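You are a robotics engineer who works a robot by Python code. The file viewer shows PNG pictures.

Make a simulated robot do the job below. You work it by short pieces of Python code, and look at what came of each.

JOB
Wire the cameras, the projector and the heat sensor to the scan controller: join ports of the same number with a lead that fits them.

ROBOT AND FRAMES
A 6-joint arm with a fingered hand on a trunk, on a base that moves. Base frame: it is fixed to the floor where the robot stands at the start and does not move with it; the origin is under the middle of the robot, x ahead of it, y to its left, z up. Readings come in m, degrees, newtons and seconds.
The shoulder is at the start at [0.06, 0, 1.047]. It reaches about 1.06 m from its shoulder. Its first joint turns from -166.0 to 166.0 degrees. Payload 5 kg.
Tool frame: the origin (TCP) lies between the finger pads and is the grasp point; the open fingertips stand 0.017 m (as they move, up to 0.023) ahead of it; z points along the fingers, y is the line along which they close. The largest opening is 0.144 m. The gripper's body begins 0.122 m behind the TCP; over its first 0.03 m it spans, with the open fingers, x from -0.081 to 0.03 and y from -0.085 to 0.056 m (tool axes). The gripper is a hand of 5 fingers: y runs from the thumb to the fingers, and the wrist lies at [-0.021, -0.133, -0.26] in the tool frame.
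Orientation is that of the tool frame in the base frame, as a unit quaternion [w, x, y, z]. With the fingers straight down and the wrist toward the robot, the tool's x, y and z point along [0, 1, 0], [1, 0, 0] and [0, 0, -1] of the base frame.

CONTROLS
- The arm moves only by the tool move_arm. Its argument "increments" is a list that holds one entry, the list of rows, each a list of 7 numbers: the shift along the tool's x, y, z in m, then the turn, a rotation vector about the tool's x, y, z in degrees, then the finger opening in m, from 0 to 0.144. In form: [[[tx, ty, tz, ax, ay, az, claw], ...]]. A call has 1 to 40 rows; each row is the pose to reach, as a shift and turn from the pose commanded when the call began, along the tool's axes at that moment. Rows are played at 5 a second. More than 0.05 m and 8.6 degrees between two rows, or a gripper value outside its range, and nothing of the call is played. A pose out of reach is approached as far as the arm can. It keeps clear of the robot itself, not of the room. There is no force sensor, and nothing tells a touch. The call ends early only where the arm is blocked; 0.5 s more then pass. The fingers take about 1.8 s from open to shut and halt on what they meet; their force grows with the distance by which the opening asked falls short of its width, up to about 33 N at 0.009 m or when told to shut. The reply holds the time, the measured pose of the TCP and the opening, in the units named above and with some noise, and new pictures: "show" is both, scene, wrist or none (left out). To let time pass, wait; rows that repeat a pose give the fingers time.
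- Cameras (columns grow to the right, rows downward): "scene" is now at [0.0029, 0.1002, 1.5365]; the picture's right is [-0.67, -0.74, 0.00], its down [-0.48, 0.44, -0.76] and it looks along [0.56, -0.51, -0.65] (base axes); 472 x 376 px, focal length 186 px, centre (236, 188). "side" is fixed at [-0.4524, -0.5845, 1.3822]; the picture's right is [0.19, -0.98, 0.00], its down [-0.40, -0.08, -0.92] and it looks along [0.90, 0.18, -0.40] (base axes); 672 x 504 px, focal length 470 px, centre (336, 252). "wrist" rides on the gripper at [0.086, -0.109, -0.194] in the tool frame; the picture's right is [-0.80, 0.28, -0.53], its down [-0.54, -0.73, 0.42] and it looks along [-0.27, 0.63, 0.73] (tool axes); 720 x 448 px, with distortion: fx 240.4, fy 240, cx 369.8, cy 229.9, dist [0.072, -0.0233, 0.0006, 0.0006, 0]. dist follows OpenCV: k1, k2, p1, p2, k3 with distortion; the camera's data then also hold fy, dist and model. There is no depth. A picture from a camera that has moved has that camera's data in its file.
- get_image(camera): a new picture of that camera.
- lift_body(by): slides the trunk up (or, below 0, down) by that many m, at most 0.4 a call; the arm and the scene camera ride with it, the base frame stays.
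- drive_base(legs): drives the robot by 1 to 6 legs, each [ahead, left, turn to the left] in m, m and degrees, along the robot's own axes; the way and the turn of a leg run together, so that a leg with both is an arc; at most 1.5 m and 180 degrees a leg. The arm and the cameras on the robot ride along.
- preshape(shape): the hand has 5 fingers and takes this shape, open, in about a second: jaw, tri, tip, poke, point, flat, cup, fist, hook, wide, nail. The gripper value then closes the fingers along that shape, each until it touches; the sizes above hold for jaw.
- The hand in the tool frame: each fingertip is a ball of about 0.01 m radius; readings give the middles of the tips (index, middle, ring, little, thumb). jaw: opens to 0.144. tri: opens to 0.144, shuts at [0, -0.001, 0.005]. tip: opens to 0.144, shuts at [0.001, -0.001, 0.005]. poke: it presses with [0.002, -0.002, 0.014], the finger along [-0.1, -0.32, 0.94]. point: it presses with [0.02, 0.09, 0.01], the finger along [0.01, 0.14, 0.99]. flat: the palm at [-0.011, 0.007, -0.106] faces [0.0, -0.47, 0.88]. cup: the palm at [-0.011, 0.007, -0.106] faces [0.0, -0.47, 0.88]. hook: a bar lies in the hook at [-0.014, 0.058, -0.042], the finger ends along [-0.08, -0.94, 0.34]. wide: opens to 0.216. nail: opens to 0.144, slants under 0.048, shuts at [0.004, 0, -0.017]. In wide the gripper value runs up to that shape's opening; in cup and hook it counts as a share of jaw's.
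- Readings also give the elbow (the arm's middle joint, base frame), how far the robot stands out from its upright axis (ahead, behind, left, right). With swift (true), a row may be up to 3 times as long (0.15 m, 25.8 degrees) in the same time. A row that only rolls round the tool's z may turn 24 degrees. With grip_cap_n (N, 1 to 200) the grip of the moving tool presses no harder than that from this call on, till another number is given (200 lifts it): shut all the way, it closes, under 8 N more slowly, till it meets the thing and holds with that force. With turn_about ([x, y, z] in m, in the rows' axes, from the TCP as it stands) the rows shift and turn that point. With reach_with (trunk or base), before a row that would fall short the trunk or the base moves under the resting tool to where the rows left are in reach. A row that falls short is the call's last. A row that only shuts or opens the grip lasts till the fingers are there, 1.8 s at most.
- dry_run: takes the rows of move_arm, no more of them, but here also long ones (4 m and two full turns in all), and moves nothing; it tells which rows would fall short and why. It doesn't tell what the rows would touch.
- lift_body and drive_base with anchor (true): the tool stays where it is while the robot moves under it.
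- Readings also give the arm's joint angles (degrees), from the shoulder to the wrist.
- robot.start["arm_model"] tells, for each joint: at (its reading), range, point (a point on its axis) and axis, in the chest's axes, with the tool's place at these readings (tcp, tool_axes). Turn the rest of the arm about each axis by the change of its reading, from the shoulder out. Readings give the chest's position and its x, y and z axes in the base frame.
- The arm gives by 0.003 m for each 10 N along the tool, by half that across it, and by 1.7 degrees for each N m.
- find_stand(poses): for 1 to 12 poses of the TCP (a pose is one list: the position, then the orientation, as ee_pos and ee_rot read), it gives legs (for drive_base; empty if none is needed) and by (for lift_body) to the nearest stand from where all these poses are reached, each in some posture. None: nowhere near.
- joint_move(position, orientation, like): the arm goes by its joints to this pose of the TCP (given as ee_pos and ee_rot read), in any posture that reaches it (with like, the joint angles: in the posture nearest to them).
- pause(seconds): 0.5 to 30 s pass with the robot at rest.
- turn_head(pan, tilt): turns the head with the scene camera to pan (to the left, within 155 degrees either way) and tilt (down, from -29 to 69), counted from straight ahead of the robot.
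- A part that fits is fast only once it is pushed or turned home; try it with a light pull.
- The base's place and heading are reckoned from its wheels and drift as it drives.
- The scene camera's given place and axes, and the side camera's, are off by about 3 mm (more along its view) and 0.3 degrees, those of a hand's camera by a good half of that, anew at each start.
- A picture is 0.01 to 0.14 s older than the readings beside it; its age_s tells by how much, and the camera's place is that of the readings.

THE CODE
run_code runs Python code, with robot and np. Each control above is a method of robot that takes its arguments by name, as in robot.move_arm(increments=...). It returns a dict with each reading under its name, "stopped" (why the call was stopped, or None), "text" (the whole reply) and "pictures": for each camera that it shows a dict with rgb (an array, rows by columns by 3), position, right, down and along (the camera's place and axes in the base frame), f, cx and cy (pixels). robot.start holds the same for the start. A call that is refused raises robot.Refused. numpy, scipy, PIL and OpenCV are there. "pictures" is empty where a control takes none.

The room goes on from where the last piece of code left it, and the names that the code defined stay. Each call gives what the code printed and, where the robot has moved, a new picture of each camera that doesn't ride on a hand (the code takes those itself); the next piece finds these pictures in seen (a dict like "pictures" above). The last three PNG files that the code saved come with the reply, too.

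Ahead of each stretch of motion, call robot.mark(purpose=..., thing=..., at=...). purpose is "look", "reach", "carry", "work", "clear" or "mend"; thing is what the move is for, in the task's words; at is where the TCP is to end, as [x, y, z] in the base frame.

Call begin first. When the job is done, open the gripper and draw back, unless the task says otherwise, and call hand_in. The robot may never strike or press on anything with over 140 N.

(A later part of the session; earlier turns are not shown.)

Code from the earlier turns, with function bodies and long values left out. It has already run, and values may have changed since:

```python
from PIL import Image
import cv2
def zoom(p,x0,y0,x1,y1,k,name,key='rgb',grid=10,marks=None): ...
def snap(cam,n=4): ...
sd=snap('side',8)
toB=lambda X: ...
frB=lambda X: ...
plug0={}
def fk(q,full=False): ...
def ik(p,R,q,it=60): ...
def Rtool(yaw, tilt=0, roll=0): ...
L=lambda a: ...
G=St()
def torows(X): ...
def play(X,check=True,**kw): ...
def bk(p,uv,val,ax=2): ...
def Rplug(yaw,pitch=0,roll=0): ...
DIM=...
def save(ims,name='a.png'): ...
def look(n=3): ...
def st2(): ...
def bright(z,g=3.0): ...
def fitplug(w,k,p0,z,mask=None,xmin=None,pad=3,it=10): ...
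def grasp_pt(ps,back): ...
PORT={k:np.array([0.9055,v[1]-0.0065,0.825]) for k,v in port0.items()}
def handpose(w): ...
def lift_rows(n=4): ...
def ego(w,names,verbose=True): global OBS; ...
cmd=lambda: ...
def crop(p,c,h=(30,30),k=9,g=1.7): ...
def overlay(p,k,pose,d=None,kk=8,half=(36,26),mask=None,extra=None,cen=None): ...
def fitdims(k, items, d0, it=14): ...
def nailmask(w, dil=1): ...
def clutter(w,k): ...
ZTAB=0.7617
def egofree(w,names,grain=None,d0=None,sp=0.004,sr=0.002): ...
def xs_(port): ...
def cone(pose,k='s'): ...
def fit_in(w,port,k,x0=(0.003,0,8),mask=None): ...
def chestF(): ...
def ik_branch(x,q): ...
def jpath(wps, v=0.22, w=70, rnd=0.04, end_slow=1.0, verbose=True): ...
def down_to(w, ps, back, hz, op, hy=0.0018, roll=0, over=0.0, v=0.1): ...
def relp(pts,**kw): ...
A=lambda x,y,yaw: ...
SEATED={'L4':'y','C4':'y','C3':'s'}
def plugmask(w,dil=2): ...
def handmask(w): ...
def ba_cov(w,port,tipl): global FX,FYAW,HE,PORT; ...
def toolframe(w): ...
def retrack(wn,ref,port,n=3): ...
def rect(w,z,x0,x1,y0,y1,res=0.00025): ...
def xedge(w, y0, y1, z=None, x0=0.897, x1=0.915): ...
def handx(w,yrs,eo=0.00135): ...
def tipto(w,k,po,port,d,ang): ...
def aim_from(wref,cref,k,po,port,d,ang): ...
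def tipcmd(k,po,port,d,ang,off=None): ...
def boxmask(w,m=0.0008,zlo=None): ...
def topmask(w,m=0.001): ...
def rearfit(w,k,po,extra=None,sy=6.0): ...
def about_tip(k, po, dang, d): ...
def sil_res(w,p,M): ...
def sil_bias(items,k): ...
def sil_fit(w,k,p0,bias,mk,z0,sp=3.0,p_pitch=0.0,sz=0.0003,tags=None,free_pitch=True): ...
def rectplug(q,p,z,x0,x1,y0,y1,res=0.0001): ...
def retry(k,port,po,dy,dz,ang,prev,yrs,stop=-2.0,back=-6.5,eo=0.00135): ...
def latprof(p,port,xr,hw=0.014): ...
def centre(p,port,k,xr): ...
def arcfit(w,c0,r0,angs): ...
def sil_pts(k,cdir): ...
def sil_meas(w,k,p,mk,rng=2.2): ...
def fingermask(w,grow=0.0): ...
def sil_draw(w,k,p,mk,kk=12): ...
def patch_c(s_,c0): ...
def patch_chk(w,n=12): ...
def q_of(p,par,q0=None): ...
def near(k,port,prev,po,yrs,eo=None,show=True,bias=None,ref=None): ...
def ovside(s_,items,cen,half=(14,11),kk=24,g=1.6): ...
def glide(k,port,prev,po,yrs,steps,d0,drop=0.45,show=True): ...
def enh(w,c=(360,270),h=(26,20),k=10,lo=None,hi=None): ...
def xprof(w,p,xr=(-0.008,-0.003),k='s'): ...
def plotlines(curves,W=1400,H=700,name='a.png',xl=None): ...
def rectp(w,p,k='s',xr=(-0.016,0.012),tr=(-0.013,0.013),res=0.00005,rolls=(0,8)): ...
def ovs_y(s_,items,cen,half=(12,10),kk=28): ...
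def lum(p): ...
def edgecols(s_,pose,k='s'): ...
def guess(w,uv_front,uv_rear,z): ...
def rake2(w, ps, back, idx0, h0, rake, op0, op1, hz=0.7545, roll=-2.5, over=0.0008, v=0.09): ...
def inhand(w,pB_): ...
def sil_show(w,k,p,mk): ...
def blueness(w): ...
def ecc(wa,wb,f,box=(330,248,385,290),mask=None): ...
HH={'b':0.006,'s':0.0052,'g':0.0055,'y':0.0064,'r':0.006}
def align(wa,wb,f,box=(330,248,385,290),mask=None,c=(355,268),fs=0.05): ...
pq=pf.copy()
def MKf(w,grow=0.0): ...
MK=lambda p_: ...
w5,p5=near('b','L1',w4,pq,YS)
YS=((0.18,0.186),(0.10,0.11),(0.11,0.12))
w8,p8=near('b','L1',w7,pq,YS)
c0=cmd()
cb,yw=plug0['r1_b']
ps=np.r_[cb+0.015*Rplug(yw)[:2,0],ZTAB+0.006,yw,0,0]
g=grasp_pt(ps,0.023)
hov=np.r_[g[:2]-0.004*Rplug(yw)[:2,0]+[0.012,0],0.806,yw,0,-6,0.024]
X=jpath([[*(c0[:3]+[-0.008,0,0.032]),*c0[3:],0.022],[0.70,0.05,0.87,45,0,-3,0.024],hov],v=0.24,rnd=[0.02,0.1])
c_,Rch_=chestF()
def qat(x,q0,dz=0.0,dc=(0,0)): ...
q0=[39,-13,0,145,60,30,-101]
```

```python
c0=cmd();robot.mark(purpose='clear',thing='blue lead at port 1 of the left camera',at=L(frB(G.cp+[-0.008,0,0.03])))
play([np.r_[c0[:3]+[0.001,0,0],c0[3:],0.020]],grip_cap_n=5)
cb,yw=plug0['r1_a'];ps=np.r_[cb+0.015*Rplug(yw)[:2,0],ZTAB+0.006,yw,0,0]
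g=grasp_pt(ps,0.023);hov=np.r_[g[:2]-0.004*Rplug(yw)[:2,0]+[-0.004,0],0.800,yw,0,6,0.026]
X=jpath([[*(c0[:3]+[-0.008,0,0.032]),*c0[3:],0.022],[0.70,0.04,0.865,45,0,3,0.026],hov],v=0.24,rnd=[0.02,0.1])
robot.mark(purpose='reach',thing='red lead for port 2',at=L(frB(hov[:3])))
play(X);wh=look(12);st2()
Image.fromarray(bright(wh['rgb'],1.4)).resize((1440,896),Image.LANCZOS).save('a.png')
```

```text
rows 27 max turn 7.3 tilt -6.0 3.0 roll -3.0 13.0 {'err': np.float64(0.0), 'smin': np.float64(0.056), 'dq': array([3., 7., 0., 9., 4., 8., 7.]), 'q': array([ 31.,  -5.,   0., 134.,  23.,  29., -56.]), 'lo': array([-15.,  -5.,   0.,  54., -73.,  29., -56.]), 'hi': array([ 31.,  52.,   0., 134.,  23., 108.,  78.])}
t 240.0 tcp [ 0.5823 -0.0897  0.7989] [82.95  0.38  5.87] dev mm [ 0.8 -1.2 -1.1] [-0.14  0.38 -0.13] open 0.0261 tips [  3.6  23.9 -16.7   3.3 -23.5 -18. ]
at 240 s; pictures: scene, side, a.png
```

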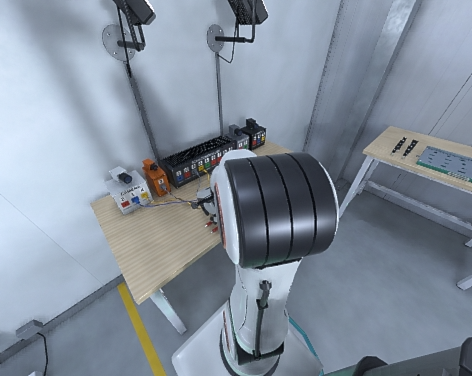

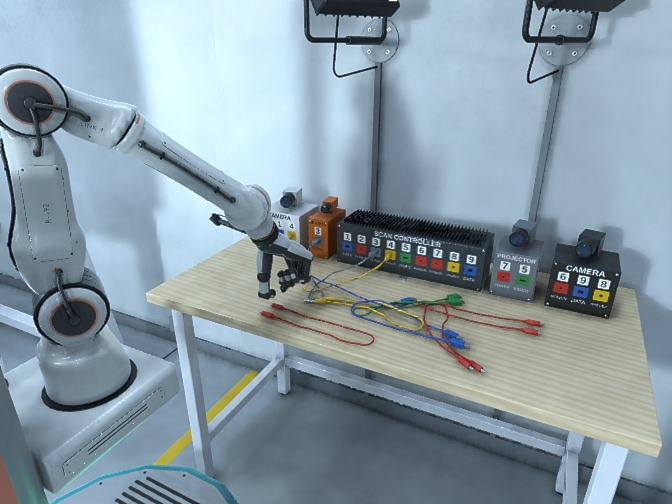

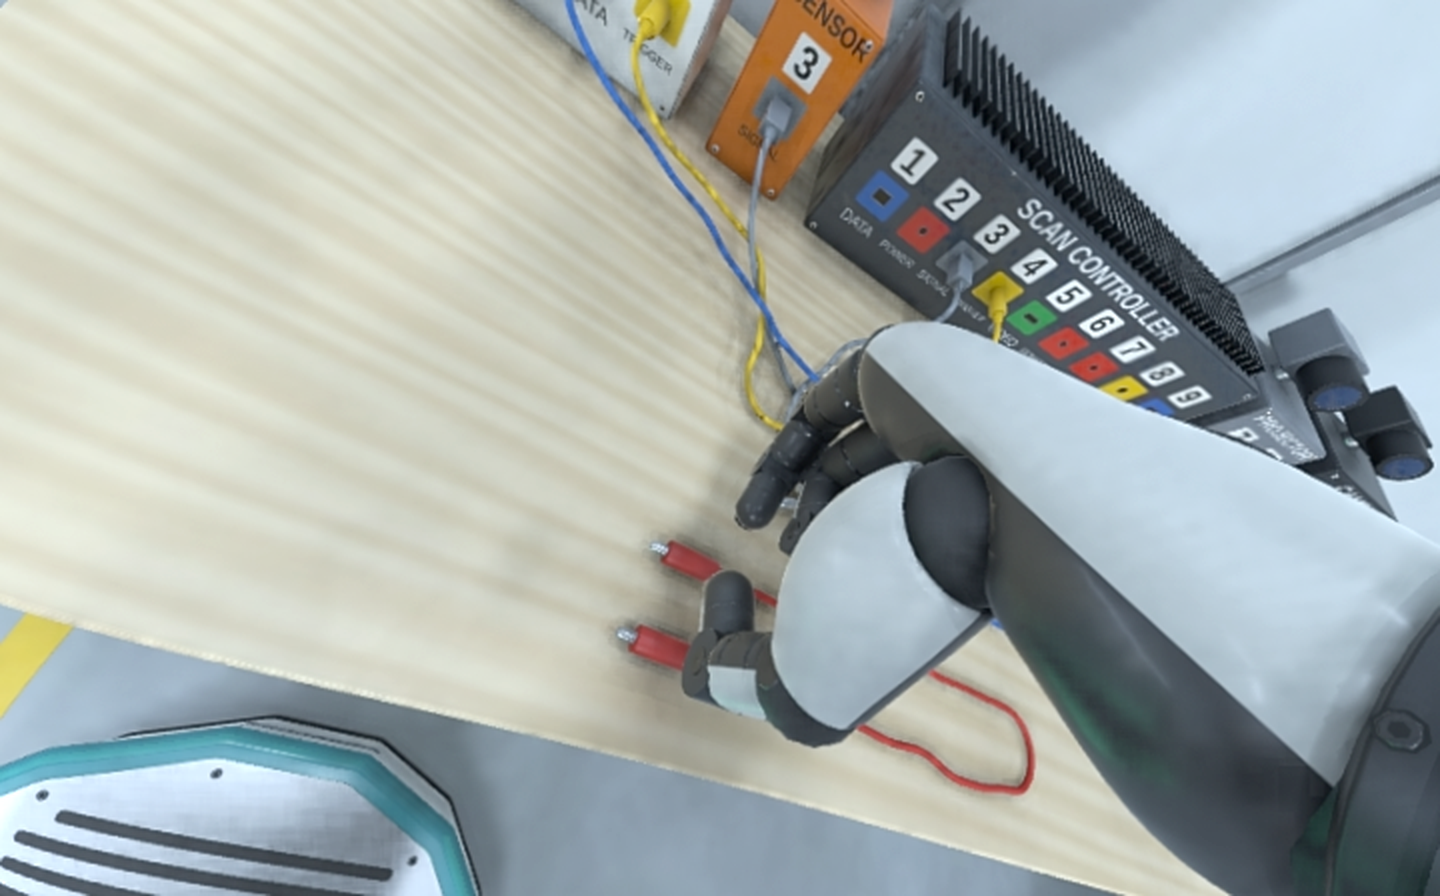

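```python
ob=egofree(wh,['C1','C2','C5','C6','C7','C8'],sr=0.0012)
mk=nailmask(wh,1)|clutter(wh,'r');zr=ZTAB+0.006
ga=guess(wh,(333.5,276.5),(358,286),zr);gb=guess(wh,(317.5,320),(340,327),zr);print(ga,gb)
ims=fitdims('r',[(wh,ga,mk),(wh,gb,mk)],np.array([0.0095,0.00275,0.00275,0.0297,0.006,0.006]))
save([cv2.resize(i,None,fx=2,fy=2,interpolation=cv2.INTER_LINEAR) for i in ims],'a.png')
```

```text
155 corr [1.32 0.55 0.01] [ 0.05 -0.   -0.02] sig [0.6619 0.4044 0.5672] res [ 0.  -0.1  0.   0.1  0.1 -0.2  0.5 -0.4 -0.7  0.9 -0.4  0. ]
[ 0.5861 -0.0677 91.756 ] [ 0.5418 -0.0666 91.7207]
r [ 9.05  2.63  2.63 28.11  6.31  6.31] [0.11 0.06 4.05 0.25 0.03 4.05] [(2.71, 4.56), (2.38, 4.87)] [ 0.587  -0.0667 87.9043  0.5428 -0.0656 88.848 ]
at 240 s; pictures: a.png
```

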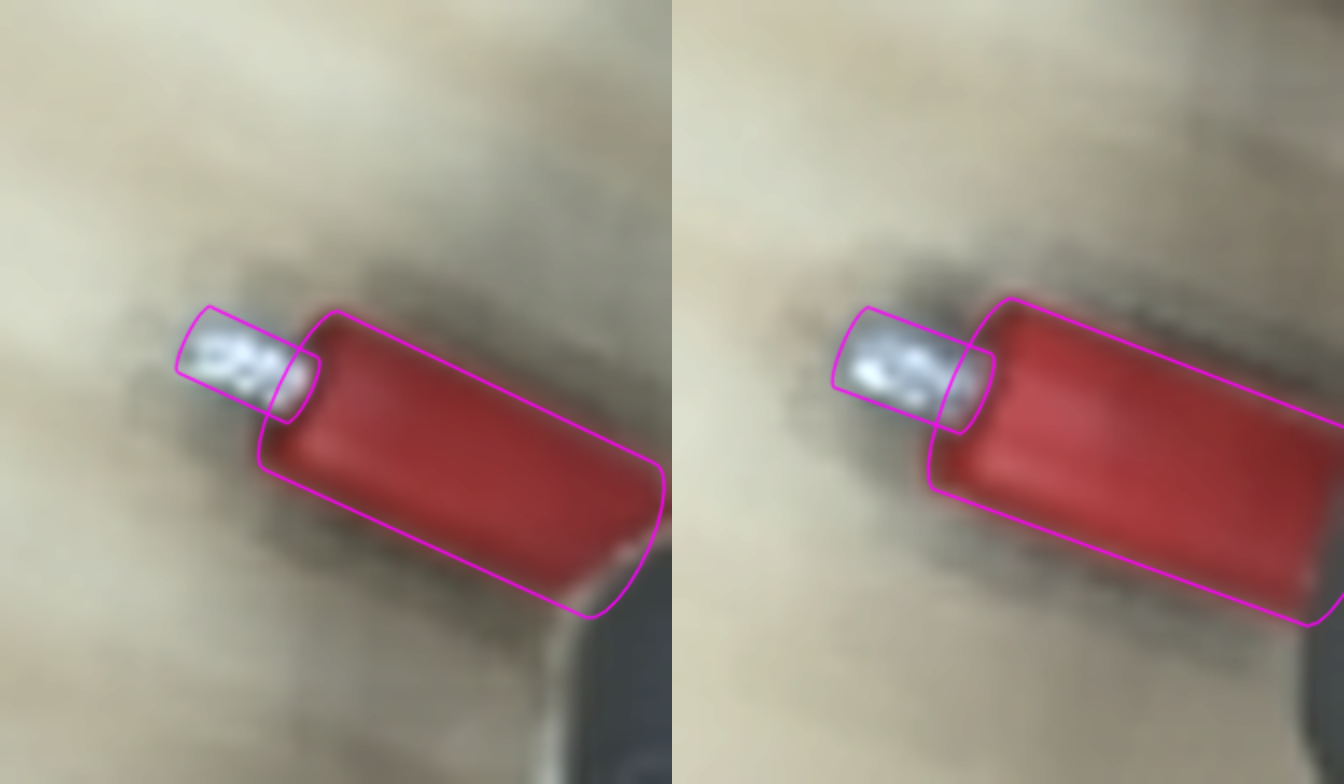

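```python
DIM['r']=[0.0093,0.0027,0.0027,0.0293,0.0063,0.0063];HH['r']=0.0063;zr=ZTAB+0.0063
ps=np.r_[0.587,-0.0667,zr,87.9,0,0]
X=down_to(wh,ps,0.0215,0.7572,0.022,hy=0.003,roll=5,over=0.0005);print(X.round(4))
robot.mark(purpose='reach',thing='red lead for port 2',at=L(frB(X[-1,:3])))
play(X)
def onbench(k,p0,names=('C1','C2','C5','C6','C7','C8'),n=8,show=True):
    w=look(n);st2();egofree(w,names,sr=0.0012);z=ZTAB+HH[k];p=np.array(p0,float);p[2]=z
    p,rm=fitplug(w,k,p,z,nailmask(w,1)|clutter(w,k));o,R=handpose(w);ph=inhand(w,p);print('hand',o.round(4),'plug',p.round(4),rm,'in hand',(ph[:3]*1000).round(2),ph[3:].round(1))
    if show: save([overlay(w,k,p,kk=9,half=(40,34),cen=(360,272)),cv2.resize(crop(w,(365,280),(70,60),5,1.9),(714,612))],'a.png')
    return w,p,ph
w1,p1,ph=onbench('r',ps)
```

```text
[[ 0.5821 -0.0891  0.7968 83.8763 -0.0801  5.8655  0.0254]
 [ 0.5838 -0.0908  0.7872 86.2087 -0.3172  5.467   0.0235]
 [ 0.5852 -0.0922  0.7718 88.0448 -0.5038  5.1533  0.022 ]
 [ 0.5852 -0.0922  0.7649 88.0448 -0.5038  5.1533  0.022 ]
 [ 0.5852 -0.0922  0.7609 88.0448 -0.5038  5.1533  0.022 ]
 [ 0.5852 -0.0922  0.7579 88.0448 -0.5038  5.1533  0.022 ]]
t 241.6 tcp [ 0.5853 -0.0935  0.7565] [87.93 -0.55  5.29] dev mm [ 0.1 -1.3 -1.4] [-0.11 -0.05  0.14] open 0.0219 tips [  3.5  21.9 -15.    3.2 -22.3 -18.3]
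156 corr [1.84 0.48 1.36] [-0.02 -0.    0.  ] sig [0.6411 0.3858 0.5395] res [ 0.2  0.2 -0.3 -0.   0.1 -0.5 -0.  -0.   0.2  0.1 -0.2  0.3]
hand [ 0.588  -0.0928  0.7576] plug [ 0.5873 -0.0666  0.768  88.2308  0.      0.    ] (1.83, 5.37) in hand [26.11  2.56 10.45] [ 0.3  0.5 -5.3]
at 242 s; pictures: scene, side, a.png
```

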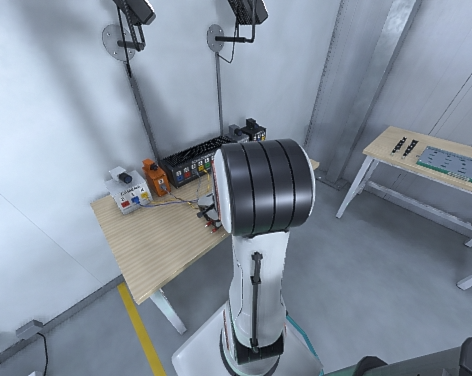

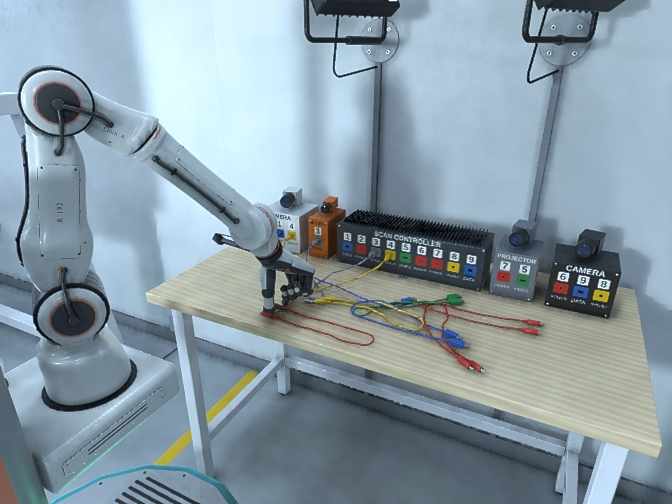

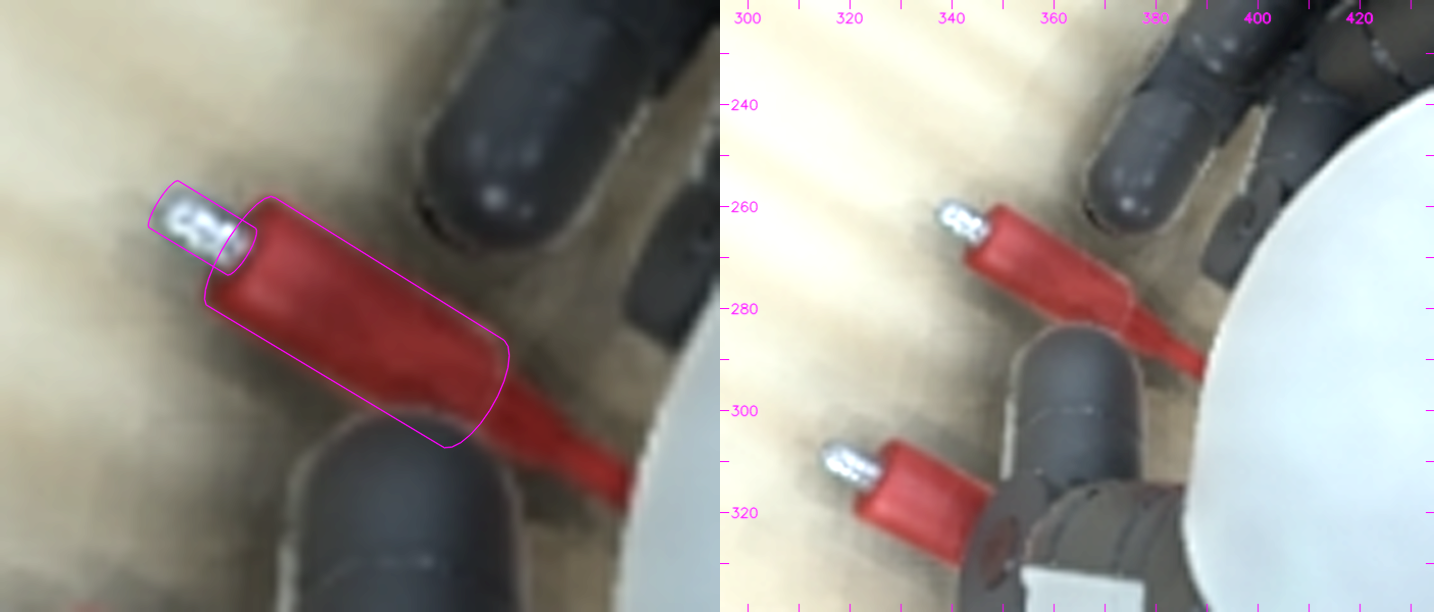

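```python
c0=cmd();c0[2]-=0.001
play([np.r_[c0,0.022],np.r_[c0,0.0]],grip_cap_n=5)
play([np.r_[c0,0.0]],grip_cap_n=14)
w3,p3,ph=onbench('r',p1)
```

```text
t 244.5 tcp [ 0.5852 -0.093   0.7564] [87.89 -0.53  5.25] dev mm [ 0.1 -0.8 -0.5] [-0.15 -0.02  0.09] open 0.0045 tips [  4.9  10.5 -15.9   3.1 -16.2 -18. ]
157 corr [1.71 0.47 1.46] [-0.01 -0.   -0.  ] sig [0.6416 0.3859 0.5398] res [-0.1  0.3  0.2 -0.3 -0.  -0.4 -0.3  0.   0.5  0.1 -0.7  0.3]
hand [ 0.5878 -0.0923  0.7576] plug [ 0.5854 -0.0666  0.768  90.6404  0.      0.    ] (1.94, 5.89) in hand [25.48  4.32 10.26] [ 2.7  0.2 -5.2]
at 244 s; pictures: scene, side, a.png
```

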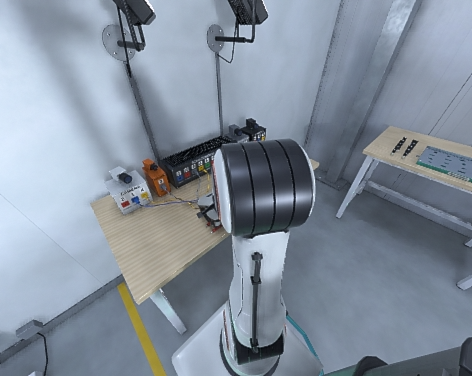

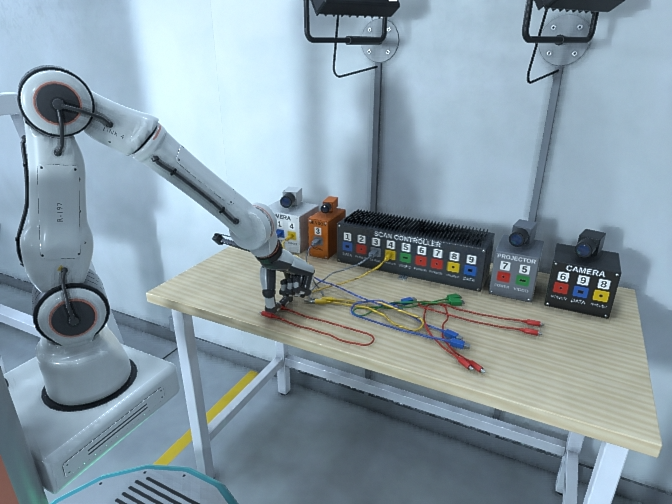

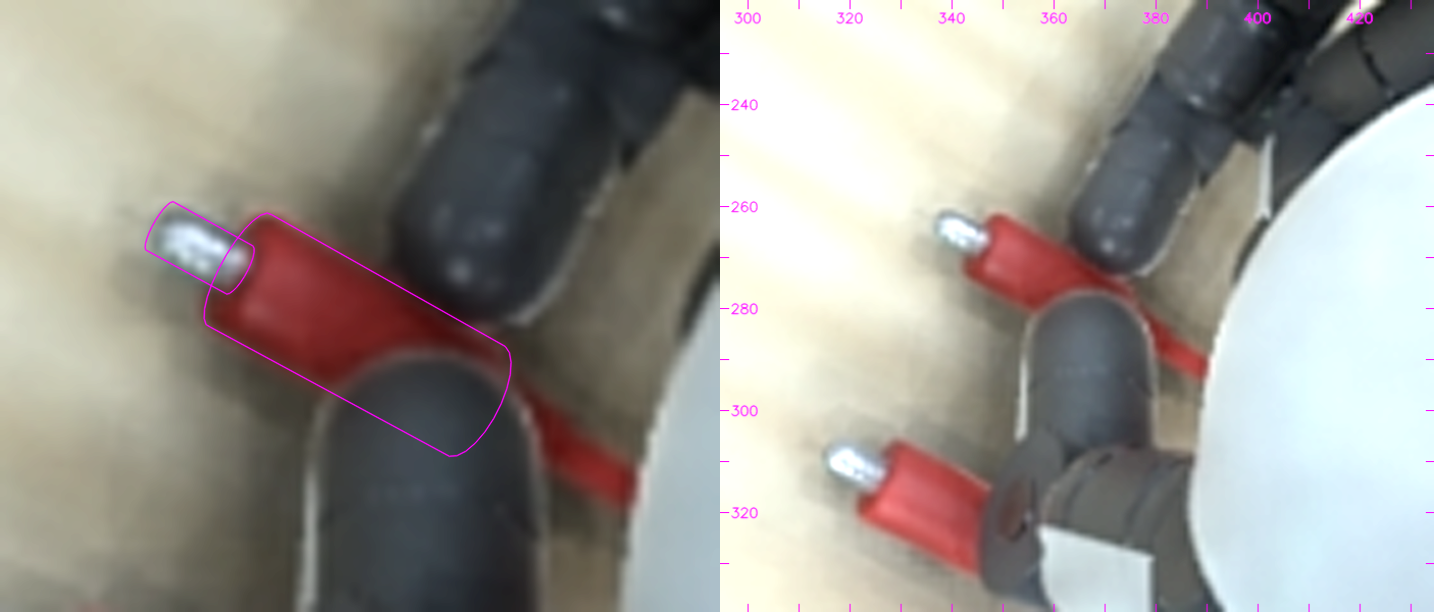

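```python
for i in (13,14,15,24,25): print(i,G.pics[i]['tips'].round(4).tolist())
po0=ph.copy();po0[5]=0
OFF=np.array([0.001,0.0,0.0002])
pt=po0.copy();pt[5]=7.5
t_=tipcmd('r',pt,'L2',(-108,0,0),(0,0,0));print(t_)
robot.mark(purpose='carry',thing='red lead to port 2 of the left camera',at=L(frB(t_[:3])))
play(lift_rows(3));w4=look(6);st2()
def redness(w):
    im=w['rgb'].astype(np.float32);return (im[...,0]-im[...,1])/(im.sum(2)/3+10)
align(w3,w4,redness,mask=nailmask(w4,1))
save([crop(w3,(360,270),(34,28),10,1.9),crop(w4,(360,270),(34,28),10,1.9)],'a.png')
```

```text
13 [[0.0046, 0.0122, -0.017], [0.0031, -0.0156, -0.0176]]
14 [[0.0046, 0.0122, -0.017], [0.0034, -0.015, -0.0178]]
15 [[0.0052, 0.0119, -0.0158], [0.0045, -0.0142, -0.018]]
24 [[0.005, 0.0121, -0.0159], [0.0037, -0.0165, -0.0184]]
25 [[0.0052, 0.0106, -0.0164], [0.0029, -0.0153, -0.0181]]
[ 0.7617  0.1552  0.8113 -2.6116  0.1974 -7.5016]
t 245.5 tcp [ 0.585  -0.0922  0.7809] [87.82 -0.6   5.17] dev mm [-0.2  0.   0. ] [-0.23 -0.1   0.02] open 0.004 tips [  5.4  10.6 -16.    3.1 -16.2 -18. ]
shift [-0.19  0.12] turn -0.11
at 246 s; pictures: scene, side, a.png
```

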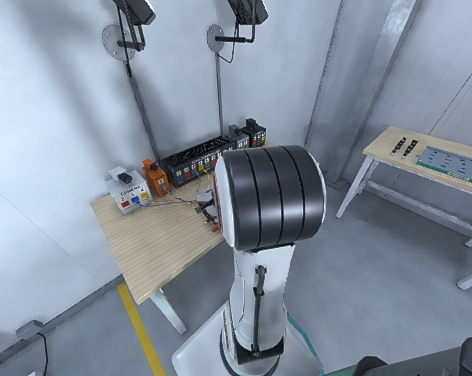

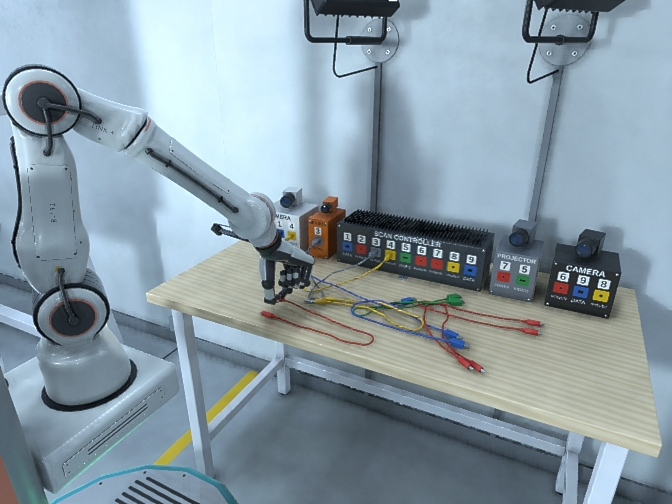

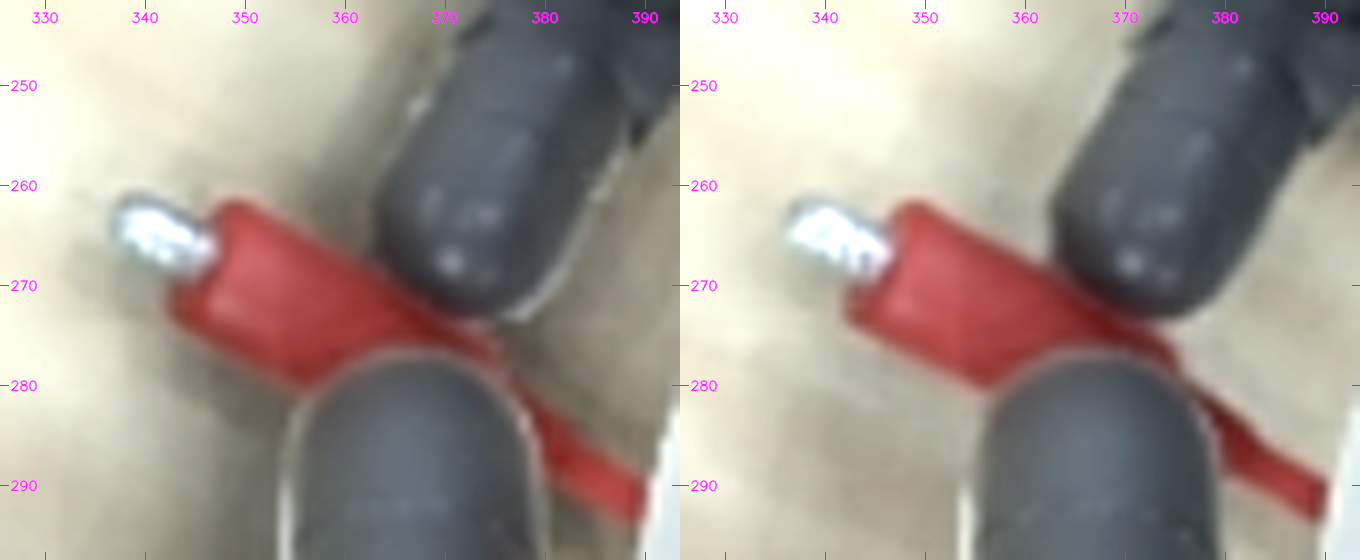

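```python
X=jpath([[*(G.cp+[0.004,0.03,0.04]),*G.cpar,0],[0.66,0.11,0.84,35,0,0,0],[0.725,0.152,0.818,t_[3]+5,t_[4],t_[5],0],[*t_,0]],v=0.2,rnd=[0.03,0.06,0.03])
play(X);ws=look(8);st2()
Image.fromarray(bright(ws['rgb'],1.4)).resize((1440,896),Image.LANCZOS).save('a.png')
P0=dict(PORT);ego(ws,['L2']);print({k:((PORT[k]-P0[k])*1000).round(2) for k in ('L2','C2')},'hand-cmd',((handpose(ws)[0]-G.cp)*1000).round(2))
align(w3,ws,redness,mask=nailmask(ws,1))
mkh=nailmask(ws,1);pf=po0.copy()
for it in range(2): pf=sil_fit(ws,'r',pf,None,mkh,0.0101,sp=0.01,p_pitch=0.2)
sil_show(ws,'r',pf,mkh)
save([overlay(toolframe(ws),'r',pf,kk=14,half=(34,26),cen=(360,272),extra=cone(pf,'r'))],'b.png')
fit_in(ws,'L1','b',(0.0005,0,1))
```

```text
rows 30 max turn 7.8 tilt -4.0 4.0 roll -8.0 18.0 {'err': np.float64(0.0001), 'smin': np.float64(0.054), 'dq': array([3., 6., 0., 8., 5., 8., 7.]), 'q': array([-23.,  37.,   0.,  81., -72., 104.,  94.]), 'lo': array([-24.,  -6.,   0.,  81., -72.,  27., -70.]), 'hi': array([ 32.,  37.,   0., 134.,  32., 104.,  96.])}
t 252.5 tcp [0.7634 0.1569 0.8117] [-2.18  0.14 -7.32] dev mm [1.7 1.6 0.4] [ 0.43 -0.06  0.18] open 0.0039 tips [  5.4  10.6 -16.    3.1 -16.2 -18. ]
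resid [('L2', [0.0, 0.0], 0.11)]
corr mm [-0.55 -0.12 -0.08] [-0.001  0.008 -0.006] face [0.9066 0.3257 0.8211] [45.1  45.97 47.69 44.92]
{'L2': array([ 0.2 , -0.06, -0.1 ]), 'C2': array([ 0.04, -0.13, -0.1 ])} hand-cmd [1.4  0.58 0.2 ]
shift [-0.79 -0.05] turn -0.02
sil [25.77  4.69 10.18] [3.27 0.2 ] tip [35.06  5.22 10.21] n 28 sig [0.08 0.08 0.18 0.01] rms 2.31
sil [25.77  4.69 10.18] [3.27 0.2 ] tip [35.06  5.22 10.21] n 28 sig [0.08 0.08 0.18 0.01] rms 2.31
{'L': [-0.13, -0.12, -0.19, -0.25, -0.3, -0.31, -0.33], 'R': [-0.14, -0.15, -0.16, -0.14, -0.08, -0.07, -0.59], 'pR': [-0.2], 'rear': [-0.81, -0.57], 'front': [-0.2, -0.03, -0.14, 0.02], 'cR': [0.21, 0.2, 0.13, 0.01, -0.06, -0.04, -0.32]}
L1 out mm 1.36 yaw,pitch [2.7 0.7] sg [0.04 0.41 0.4 ] (4.69, 4.49)
at 253 s; pictures: scene, side, a.png, b.png
```

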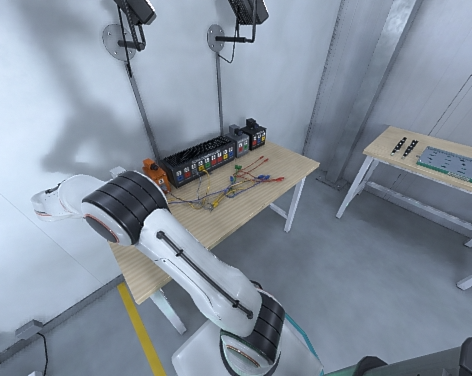

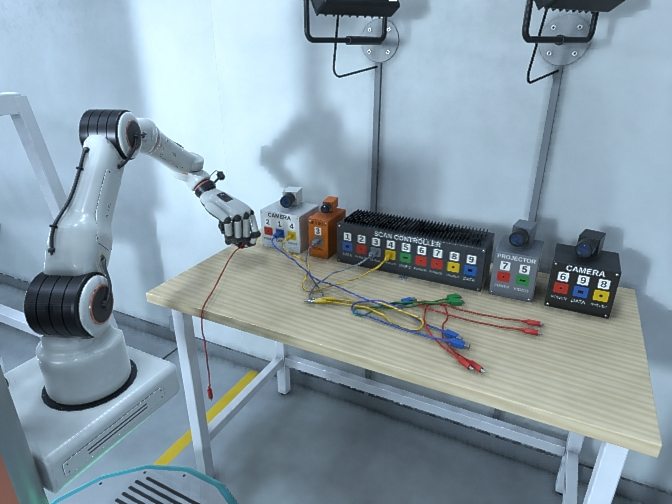

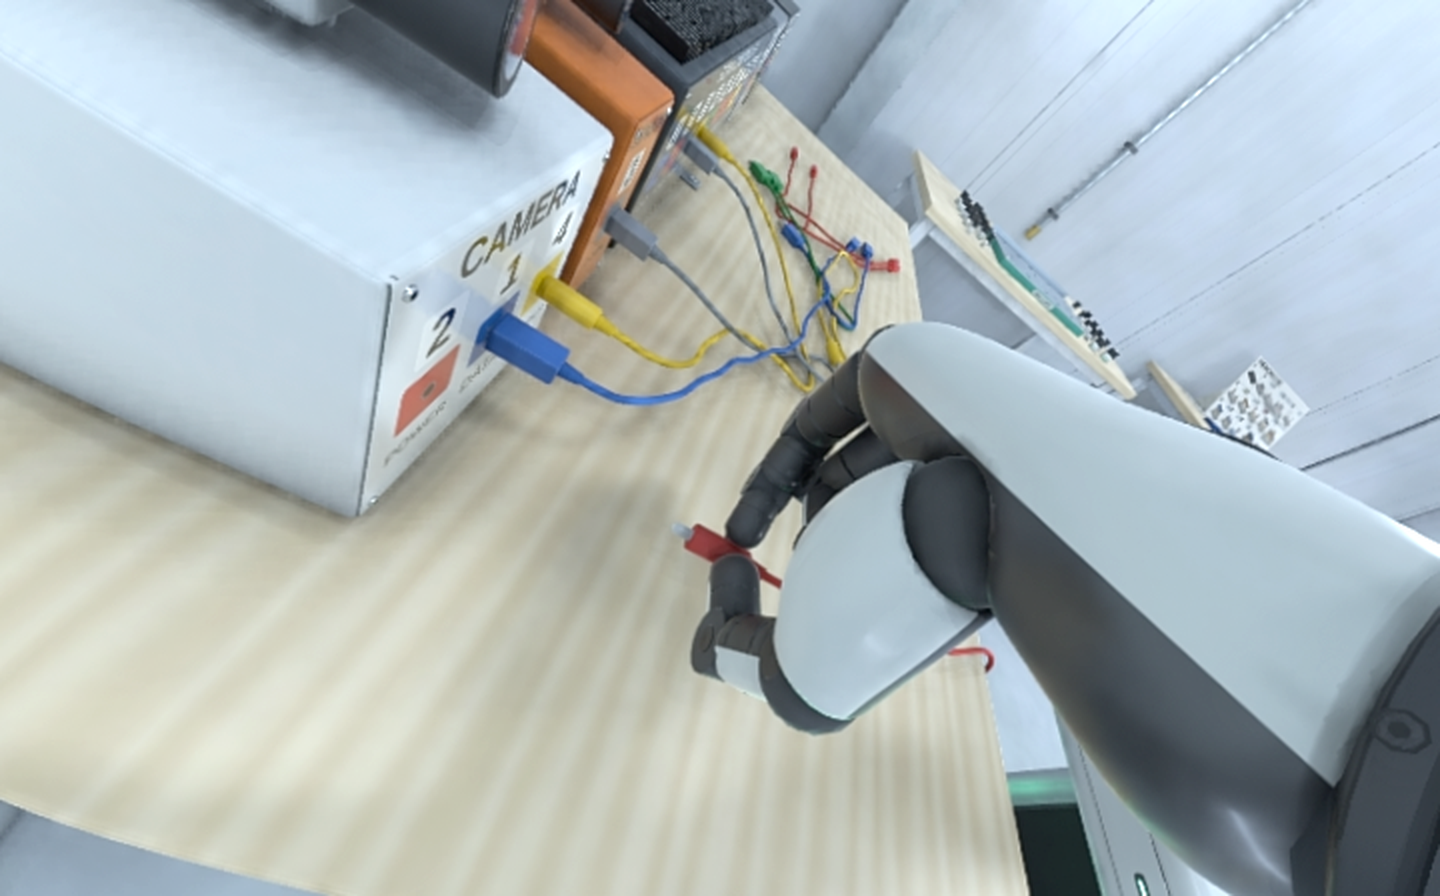

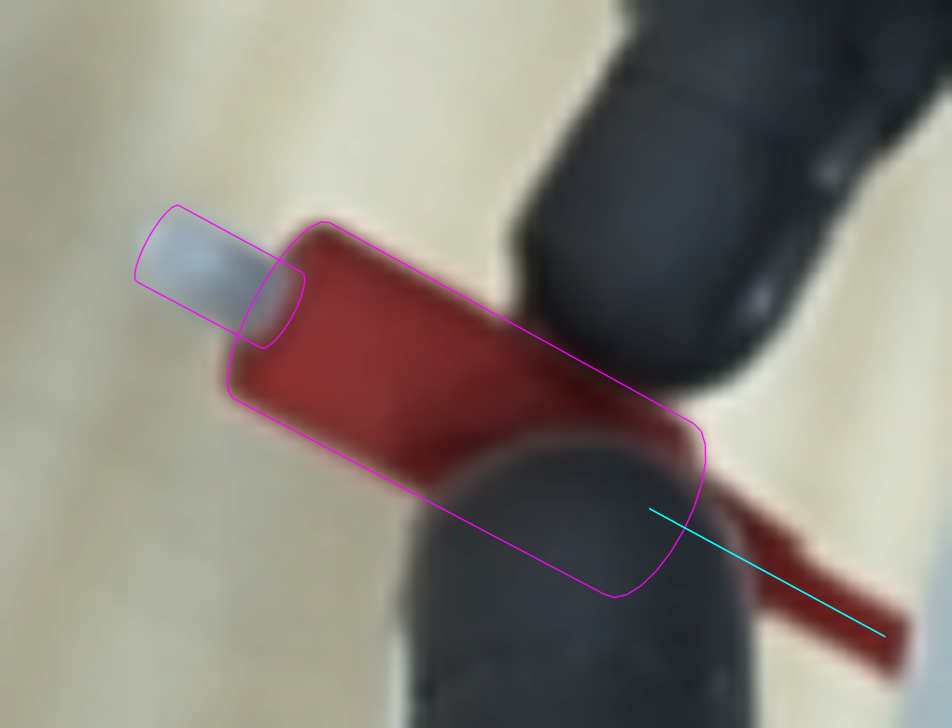

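```python
s5=snap('side',6);s5['corr']=sd['corr'].copy()
Image.fromarray(bright(zoom(s5,130,220,300,420,5,None),1.1)).save('a.png')
for uv in ((211,399),(207,350),(203,318)): print(uv,[bk(s5,np.array(uv,float),x,0).round(3) for x in (0.47,0.487)])
print('edge crossing',bk(s5,np.array([202,314.]),ZTAB+0.002).round(3),bk(ws,np.array([494,327.]),ZTAB+0.002).round(3))
X=jpath([[0.70,0.145,0.95,0,8,-5,0],[0.53,0.11,1.24,0,30,0,0],[0.505,0.11,1.385,0,38,0,0]],v=0.24,rnd=0.08)
print(X[::3].round(3))
r=robot.dry_run(increments=[torows(X)]);print(r['text'][:900])
```

```text
(211, 399) [array([0.47 , 0.071, 0.496]), array([0.487, 0.089, 0.476])]
(207, 350) [array([0.47 , 0.062, 0.66 ]), array([0.487, 0.079, 0.644])]
(203, 318) [array([0.47 , 0.061, 0.756]), array([0.487, 0.078, 0.742])]
edge crossing [0.475 0.068 0.764] [0.491 0.076 0.764]
rows 17 max turn 4.0 tilt 0.0 38.0 roll -7.0 0.0 {'err': np.float64(0.0001), 'smin': np.float64(0.038), 'dq': array([3., 7., 0., 7., 9., 7., 8.]), 'q': array([ -46.,  -19.,    0.,   71., -131.,  160.,   44.]), 'lo': array([ -46.,  -23.,    0.,   71., -131.,  103.,   44.]), 'hi': array([-23.,  36.,   0., 100., -72., 160.,  94.])}
[[ 0.758  0.155  0.819 -2.456  0.487 -7.424  0.   ]
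 [ 0.71   0.147  0.925 -0.511  5.806 -6.088  0.   ]
 [ 0.644  0.133  1.046  0.584 12.671 -7.009  0.   ]
 [ 0.574  0.119  1.164 -0.047 22.372 -4.747  0.   ]
 [ 0.522  0.11   1.291  0.566 31.836 -2.3    0.   ]
 [ 0.506  0.11   1.379  0.031 37.504 -0.358  0.   ]]
every row is in reach
fingertips at the last pose, as now bent (base frame): [[0.508, -0.042, 1.4], [0.459, -0.014, 1.442], [0.436, -0.004, 1.435], [0.419, 0.001, 1.43], [0.513, -0.016, 1.399]]
at 255 s; pictures: scene, side, a.png
```

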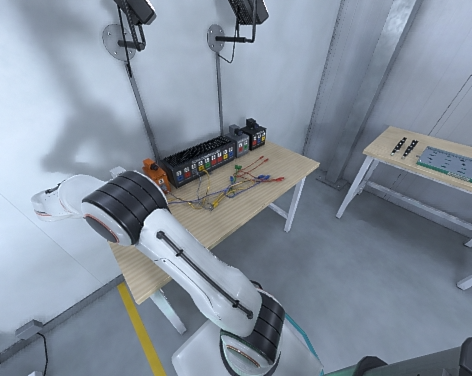

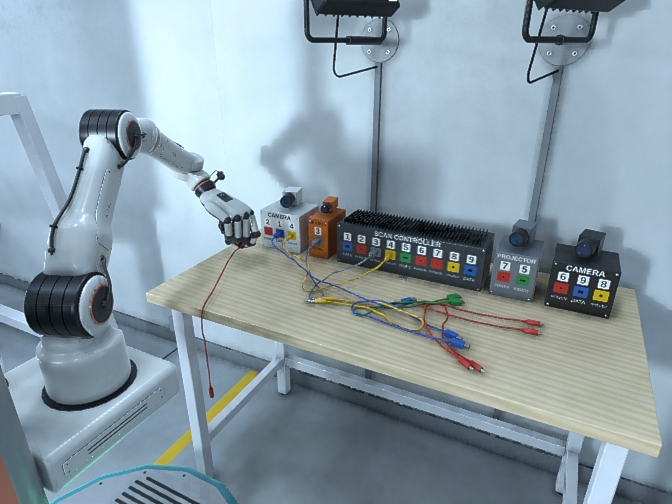

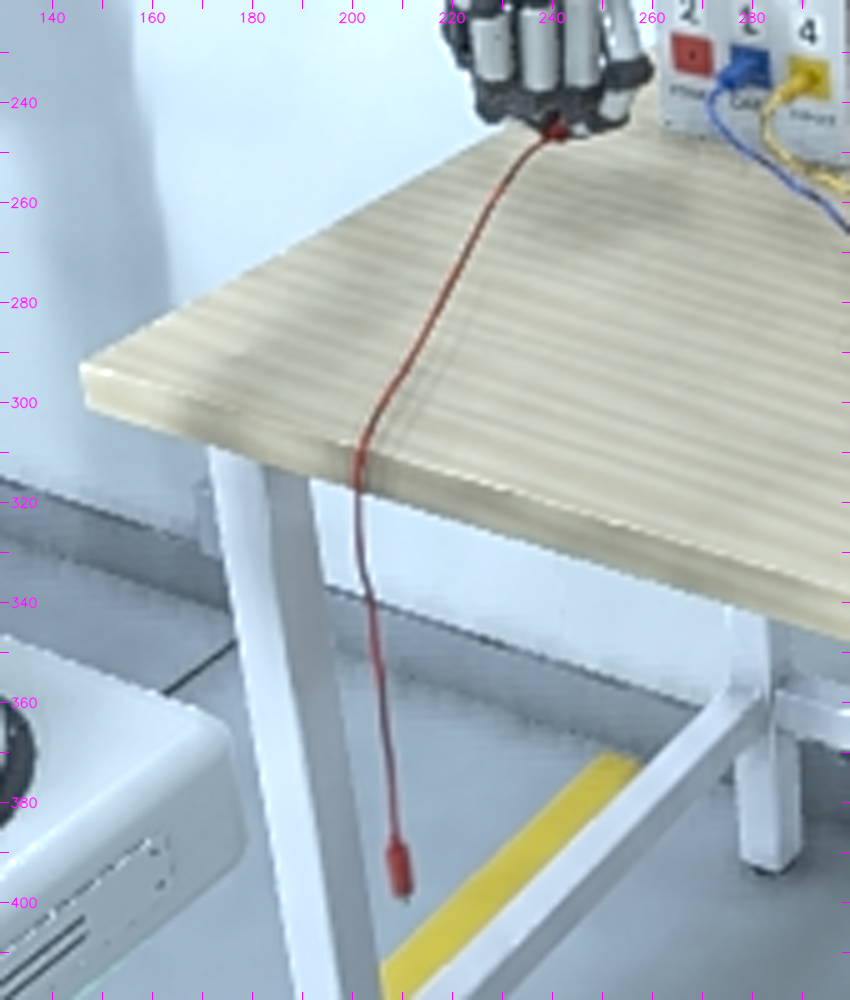

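```python
c_,Rch_=chestF()
for yaw in (0,20,40):
  for tilt in (38,50,62):
    for roll in (0,-20):
        x=[0.487,0.08,1.35,yaw,tilt,roll]
        try:
            q=ik_branch(np.array(x,float),np.array([-40,-19,0,71,-120,140,50.]));p1,R1,pts,axs=fk(q,True)
            print(yaw,tilt,roll,q.round(),'elbow',(c_+Rch_@pts[2]).round(2),'wrist',(c_+Rch_@pts[4]).round(2))
        except Exception as e: print(yaw,tilt,roll,'none')
print(toB(seen['scene']['position']))
```

```text
0 38 0 [ -44.  -27.    0.   83. -119.  150.   55.] elbow [ 0.08 -0.    1.28] wrist [0.31 0.21 1.54]
0 38 -20 [ -54.  -27.    0.   92. -149.  163.   39.] elbow [ 0.1  -0.02  1.28] wrist [0.31 0.27 1.48]
0 50 0 [ -52.  -35.    0.   94. -121.  142.   74.] elbow [ 0.07 -0.05  1.26] wrist [0.27 0.21 1.5 ]
0 50 -20 [ -60.  -34.    0.  103. -144.  151.   59.] elbow [ 0.09 -0.06  1.26] wrist [0.27 0.26 1.45]
0 62 0 [ -60.  -41.    0.  105. -127.  139.   88.] elbow [ 0.07 -0.09  1.24] wrist [0.25 0.21 1.45]
0 62 -20 [ -65.  -41.    0.  113. -144.  143.   75.] elbow [ 0.08 -0.1   1.24] wrist [0.25 0.24 1.4 ]
20 38 0 [-31. -36.   0.  88. -83. 118.  56.] elbow [ 0.02 -0.01  1.26] wrist [0.28 0.14 1.54]
20 38 -20 [ -54.  -39.    0.   99. -117.  129.   55.] elbow [ 0.06 -0.07  1.25] wrist [0.26 0.2  1.48]
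20 50 0 [-36. -45.   0.  98. -82. 106.  74.] elbow [-0.01 -0.04  1.23] wrist [0.24 0.13 1.5 ]
20 50 -20 [ -59.  -48.    0.  109. -116.  120.   70.] elbow [ 0.05 -0.12  1.21] wrist [0.23 0.17 1.45]
20 62 0 [-42. -53.   0. 109. -86.  98.  90.] elbow [-0.02 -0.09  1.19] wrist [0.22 0.12 1.45]
20 62 -20 [ -62.  -56.    0.  118. -117.  111.   83.] elbow [ 0.04 -0.16  1.18] wrist [0.21 0.15 1.4 ]
40 38 0 [  9. -39.   0.  89. -30.  95.  25.] elbow [-0.02  0.11  1.25] wrist [0.27 0.07 1.54]
40 38 -20 [-27. -49.   0. 102. -68.  87.  50.] elbow [-0.04 -0.03  1.21] wrist [0.23 0.11 1.48]
40 50 0 [ 30. -46.   0.  99.  -2.  86.  17.] elbow [-0.02  0.2   1.22] wrist [0.24 0.05 1.5 ]
40 50 -20 [  7. -56.   0. 111. -20.  60.  36.] elbow [-0.1   0.12  1.18] wrist [0.21 0.08 1.45]
40 62 0 [ 50. -51.   0. 109.  23.  86.   5.] elbow [0.01 0.28 1.2 ] wrist [0.22 0.03 1.45]
40 62 -20 [ 51. -60.   0. 119.  37.  70.  -8.] elbow [-0.01  0.31  1.16] wrist [0.2  0.05 1.4 ]
[0.115  0.185  1.4368]
at 255 s; pictures: none, as the robot has not moved
```

```python
top_=[0.487,0.0,1.36,5,42,3,0]
X=jpath([[0.70,0.12,0.93,0,8,-5,0],[0.52,0.02,1.17,3,28,0,0],top_],v=0.22,rnd=0.1,end_slow=2.0)
q=G.q.copy();hd=toB(seen['scene']['position']);dm=[]
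for x in X:
    q,e,sv=ik(Rch_.T@(x[:3]-c_),Rch_.T@Rtool(*x[3:6]),q,30);P=c_+fk(q,True)[2]@Rch_.T
    dm.append(min(np.linalg.norm(P[a]+(P[b]-P[a])*t-hd) for a,b in ((1,2),(2,4)) for t in np.linspace(0,1,11)))
print('head distance',min(dm),q.round());print(robot.dry_run(increments=[torows(X)])['text'][:60])
assert min(dm)>0.15
robot.mark(purpose='mend',thing='red lead whose free end hangs over the bench edge',at=L(frB(top_[:3])))
play(X);w5=look(4);st2();align(w3,w5,redness,mask=nailmask(w5,1))
Image.fromarray(bright(w5['rgb'],1.3)).save('a.png')
```

```text
rows 19 max turn 4.0 tilt 1.0 42.0 roll -7.0 3.0 {'err': np.float64(0.0), 'smin': np.float64(0.053), 'dq': array([1., 8., 0., 6., 1., 1., 3.]), 'q': array([-12., -36.,   0.,  87., -75., 112.,  61.]), 'lo': array([-23., -38.,   0.,  81., -76., 101.,  61.]), 'hi': array([-12.,  36.,   0., 113., -72., 112.,  94.])}
head distance 0.11658208569800602 [-12. -36.   0.  87. -75. 112.  61.]
would fall short: row 11, 12, 13, 14, 15, 16, 17, 18, 19 (ro
Traceback (most recent call last):
  File "code259", line 8, in <module>
    assert min(dm)>0.15
           ^^^^^^^^^^^^
AssertionError
at 255 s; pictures: scene, side
```

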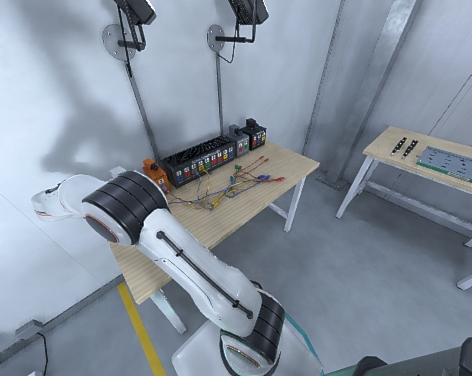

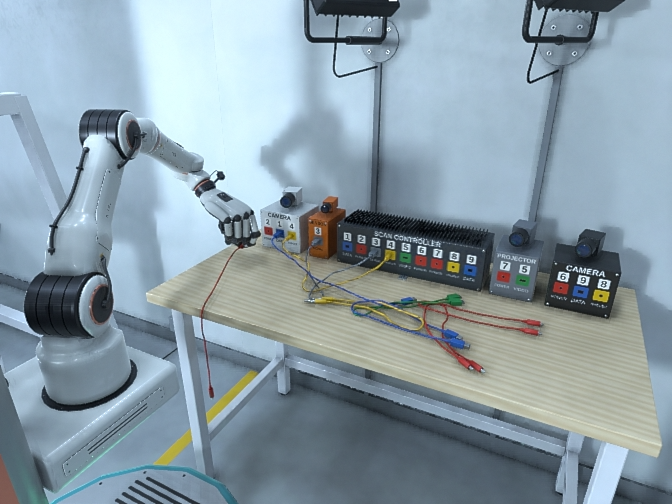

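```python
print(robot.dry_run(increments=[torows(X)])['text'][:700])
def headd(X):
    q=G.q.copy();dm=[];qs=[]
    for x in X:
        q,e,sv=ik(Rch_.T@(x[:3]-c_),Rch_.T@Rtool(*x[3:6]),q,30);P=c_+fk(q,True)[2]@Rch_.T;qs.append(q)
        dm.append(min(np.linalg.norm(P[a]+(P[b]-P[a])*t-hd) for a,b in ((1,2),(2,4)) for t in np.linspace(0,1,11)))
    return round(min(dm),3),q.round(),P[2].round(2)
for y in (0.1,-0.1,-0.2):
  for yaw,tilt,roll in ((0,10,0),(0,25,0),(-20,25,10),(-30,40,10),(10,10,10)):
    try:
        top_=[0.487,y,1.36,yaw,tilt,roll,0]
        X=jpath([[0.70,0.12+0.2*(y-0.1),0.93,0,tilt*0.2,-5,0],[0.52,y+0.02,1.17,yaw*0.7,tilt*0.7,roll*0.7,0],top_],v=0.22,rnd=0.1,end_slow=2.0,verbose=False)
        print(y,yaw,tilt,roll,headd(X),robot.dry_run(increments=[torows(X[:40])])['text'][:40])
    except Exception as e: print(y,yaw,tilt,roll,str(e)[:30])
```

```text
would fall short: row 11, 12, 13, 14, 15, 16, 17, 18, 19 (row 11: the arm would meet the robot's body; short by 0.008 m and 1.0 degrees; the last pose is in reach with the trunk moved by -0.1 m; with reach_with the robot looks for a place from which the rows are in reach)
fingertips at the last pose, as now bent (base frame): [[0.461, -0.145, 1.374], [0.406, -0.122, 1.413], [0.383, -0.114, 1.404], [0.366, -0.11, 1.398], [0.463, -0.118, 1.374]]
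0.1 0 10 0 no ik [ 0.487  0.1    1.36   0
0.1 0 25 0 no ik [ 0.487  0.1    1.36   0
0.1 -20 25 10 no ik [  0.487   0.1     1.36 
0.1 -30 40 10 no ik [  0.487   0.1     1.36 
0.1 10 10 10 no ik [ 0.487  0.1    1.36  10
-0.1 0 10 0 (np.float64(0.154), array([ 11.,  -9.,   0.,  56., -94., 144.,   5.]), array([0.16, 0.09, 1.3 ])) every row is in reach
fingertips at the 
-0.1 0 25 0 (np.float64(0.125), array([ 15., -22.,   0.,  71., -70., 118.,  31.]), array([0.08, 0.11, 1.29])) every row is in reach
fingertips at the 
-0.1 -20 25 10 (np.float64(0.144), array([ 13., -13.,   0.,  61., -89., 143.,  33.]), array([0.13, 0.09, 1.3 ])) every row is in reach
fingertips at the 
-0.1 -30 40 10 (np.float64(0.13), array([  1., -22.,   0.,  76., -92., 132.,  67.]), array([0.07, 0.09, 1.29])) every row is in reach
fingertips at the 
-0.1 10 10 10 (np.float64(0.156), array([ 25.,  -5.,   0.,  47., -80., 150., -13.]), array([0.18, 0.08, 1.3 ])) every row is in reach
fingertips at the 
-0.2 0 10 0 (np.float64(0.16), array([ 31.,  -3.,   0.,  50., -74., 130.,   2.]), array([0.19, 0.07, 1.3 ])) every row is in reach
fingertips at the 
-0.2 0 25 0 (np.float64(0.141), array([ 39., -15.,   0.,  66., -48., 106.,  21.]), array([0.13, 0.12, 1.3 ])) every row is in reach
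fingertips at the 
-0.2 -20 25 10 (np.float64(0.154), array([ 34.,  -7.,   0.,  55., -68., 129.,  29.]), array([0.17, 0.09, 1.3 ])) every row is in reach
fingertips at the 
-0.2 -30 40 10 (np.float64(0.136), array([ 27., -19.,   0.,  73., -67., 111.,  63.]), array([0.1 , 0.12, 1.29])) every row is in reach
fingertips at the 
-0.2 10 10 10 (np.float64(0.161), array([ 41.,   6.,   0.,  34., -71., 148., -24.]), array([0.23, 0.03, 1.29])) every row is in reach
fingertips at the
at 255 s; pictures: scene, side
```

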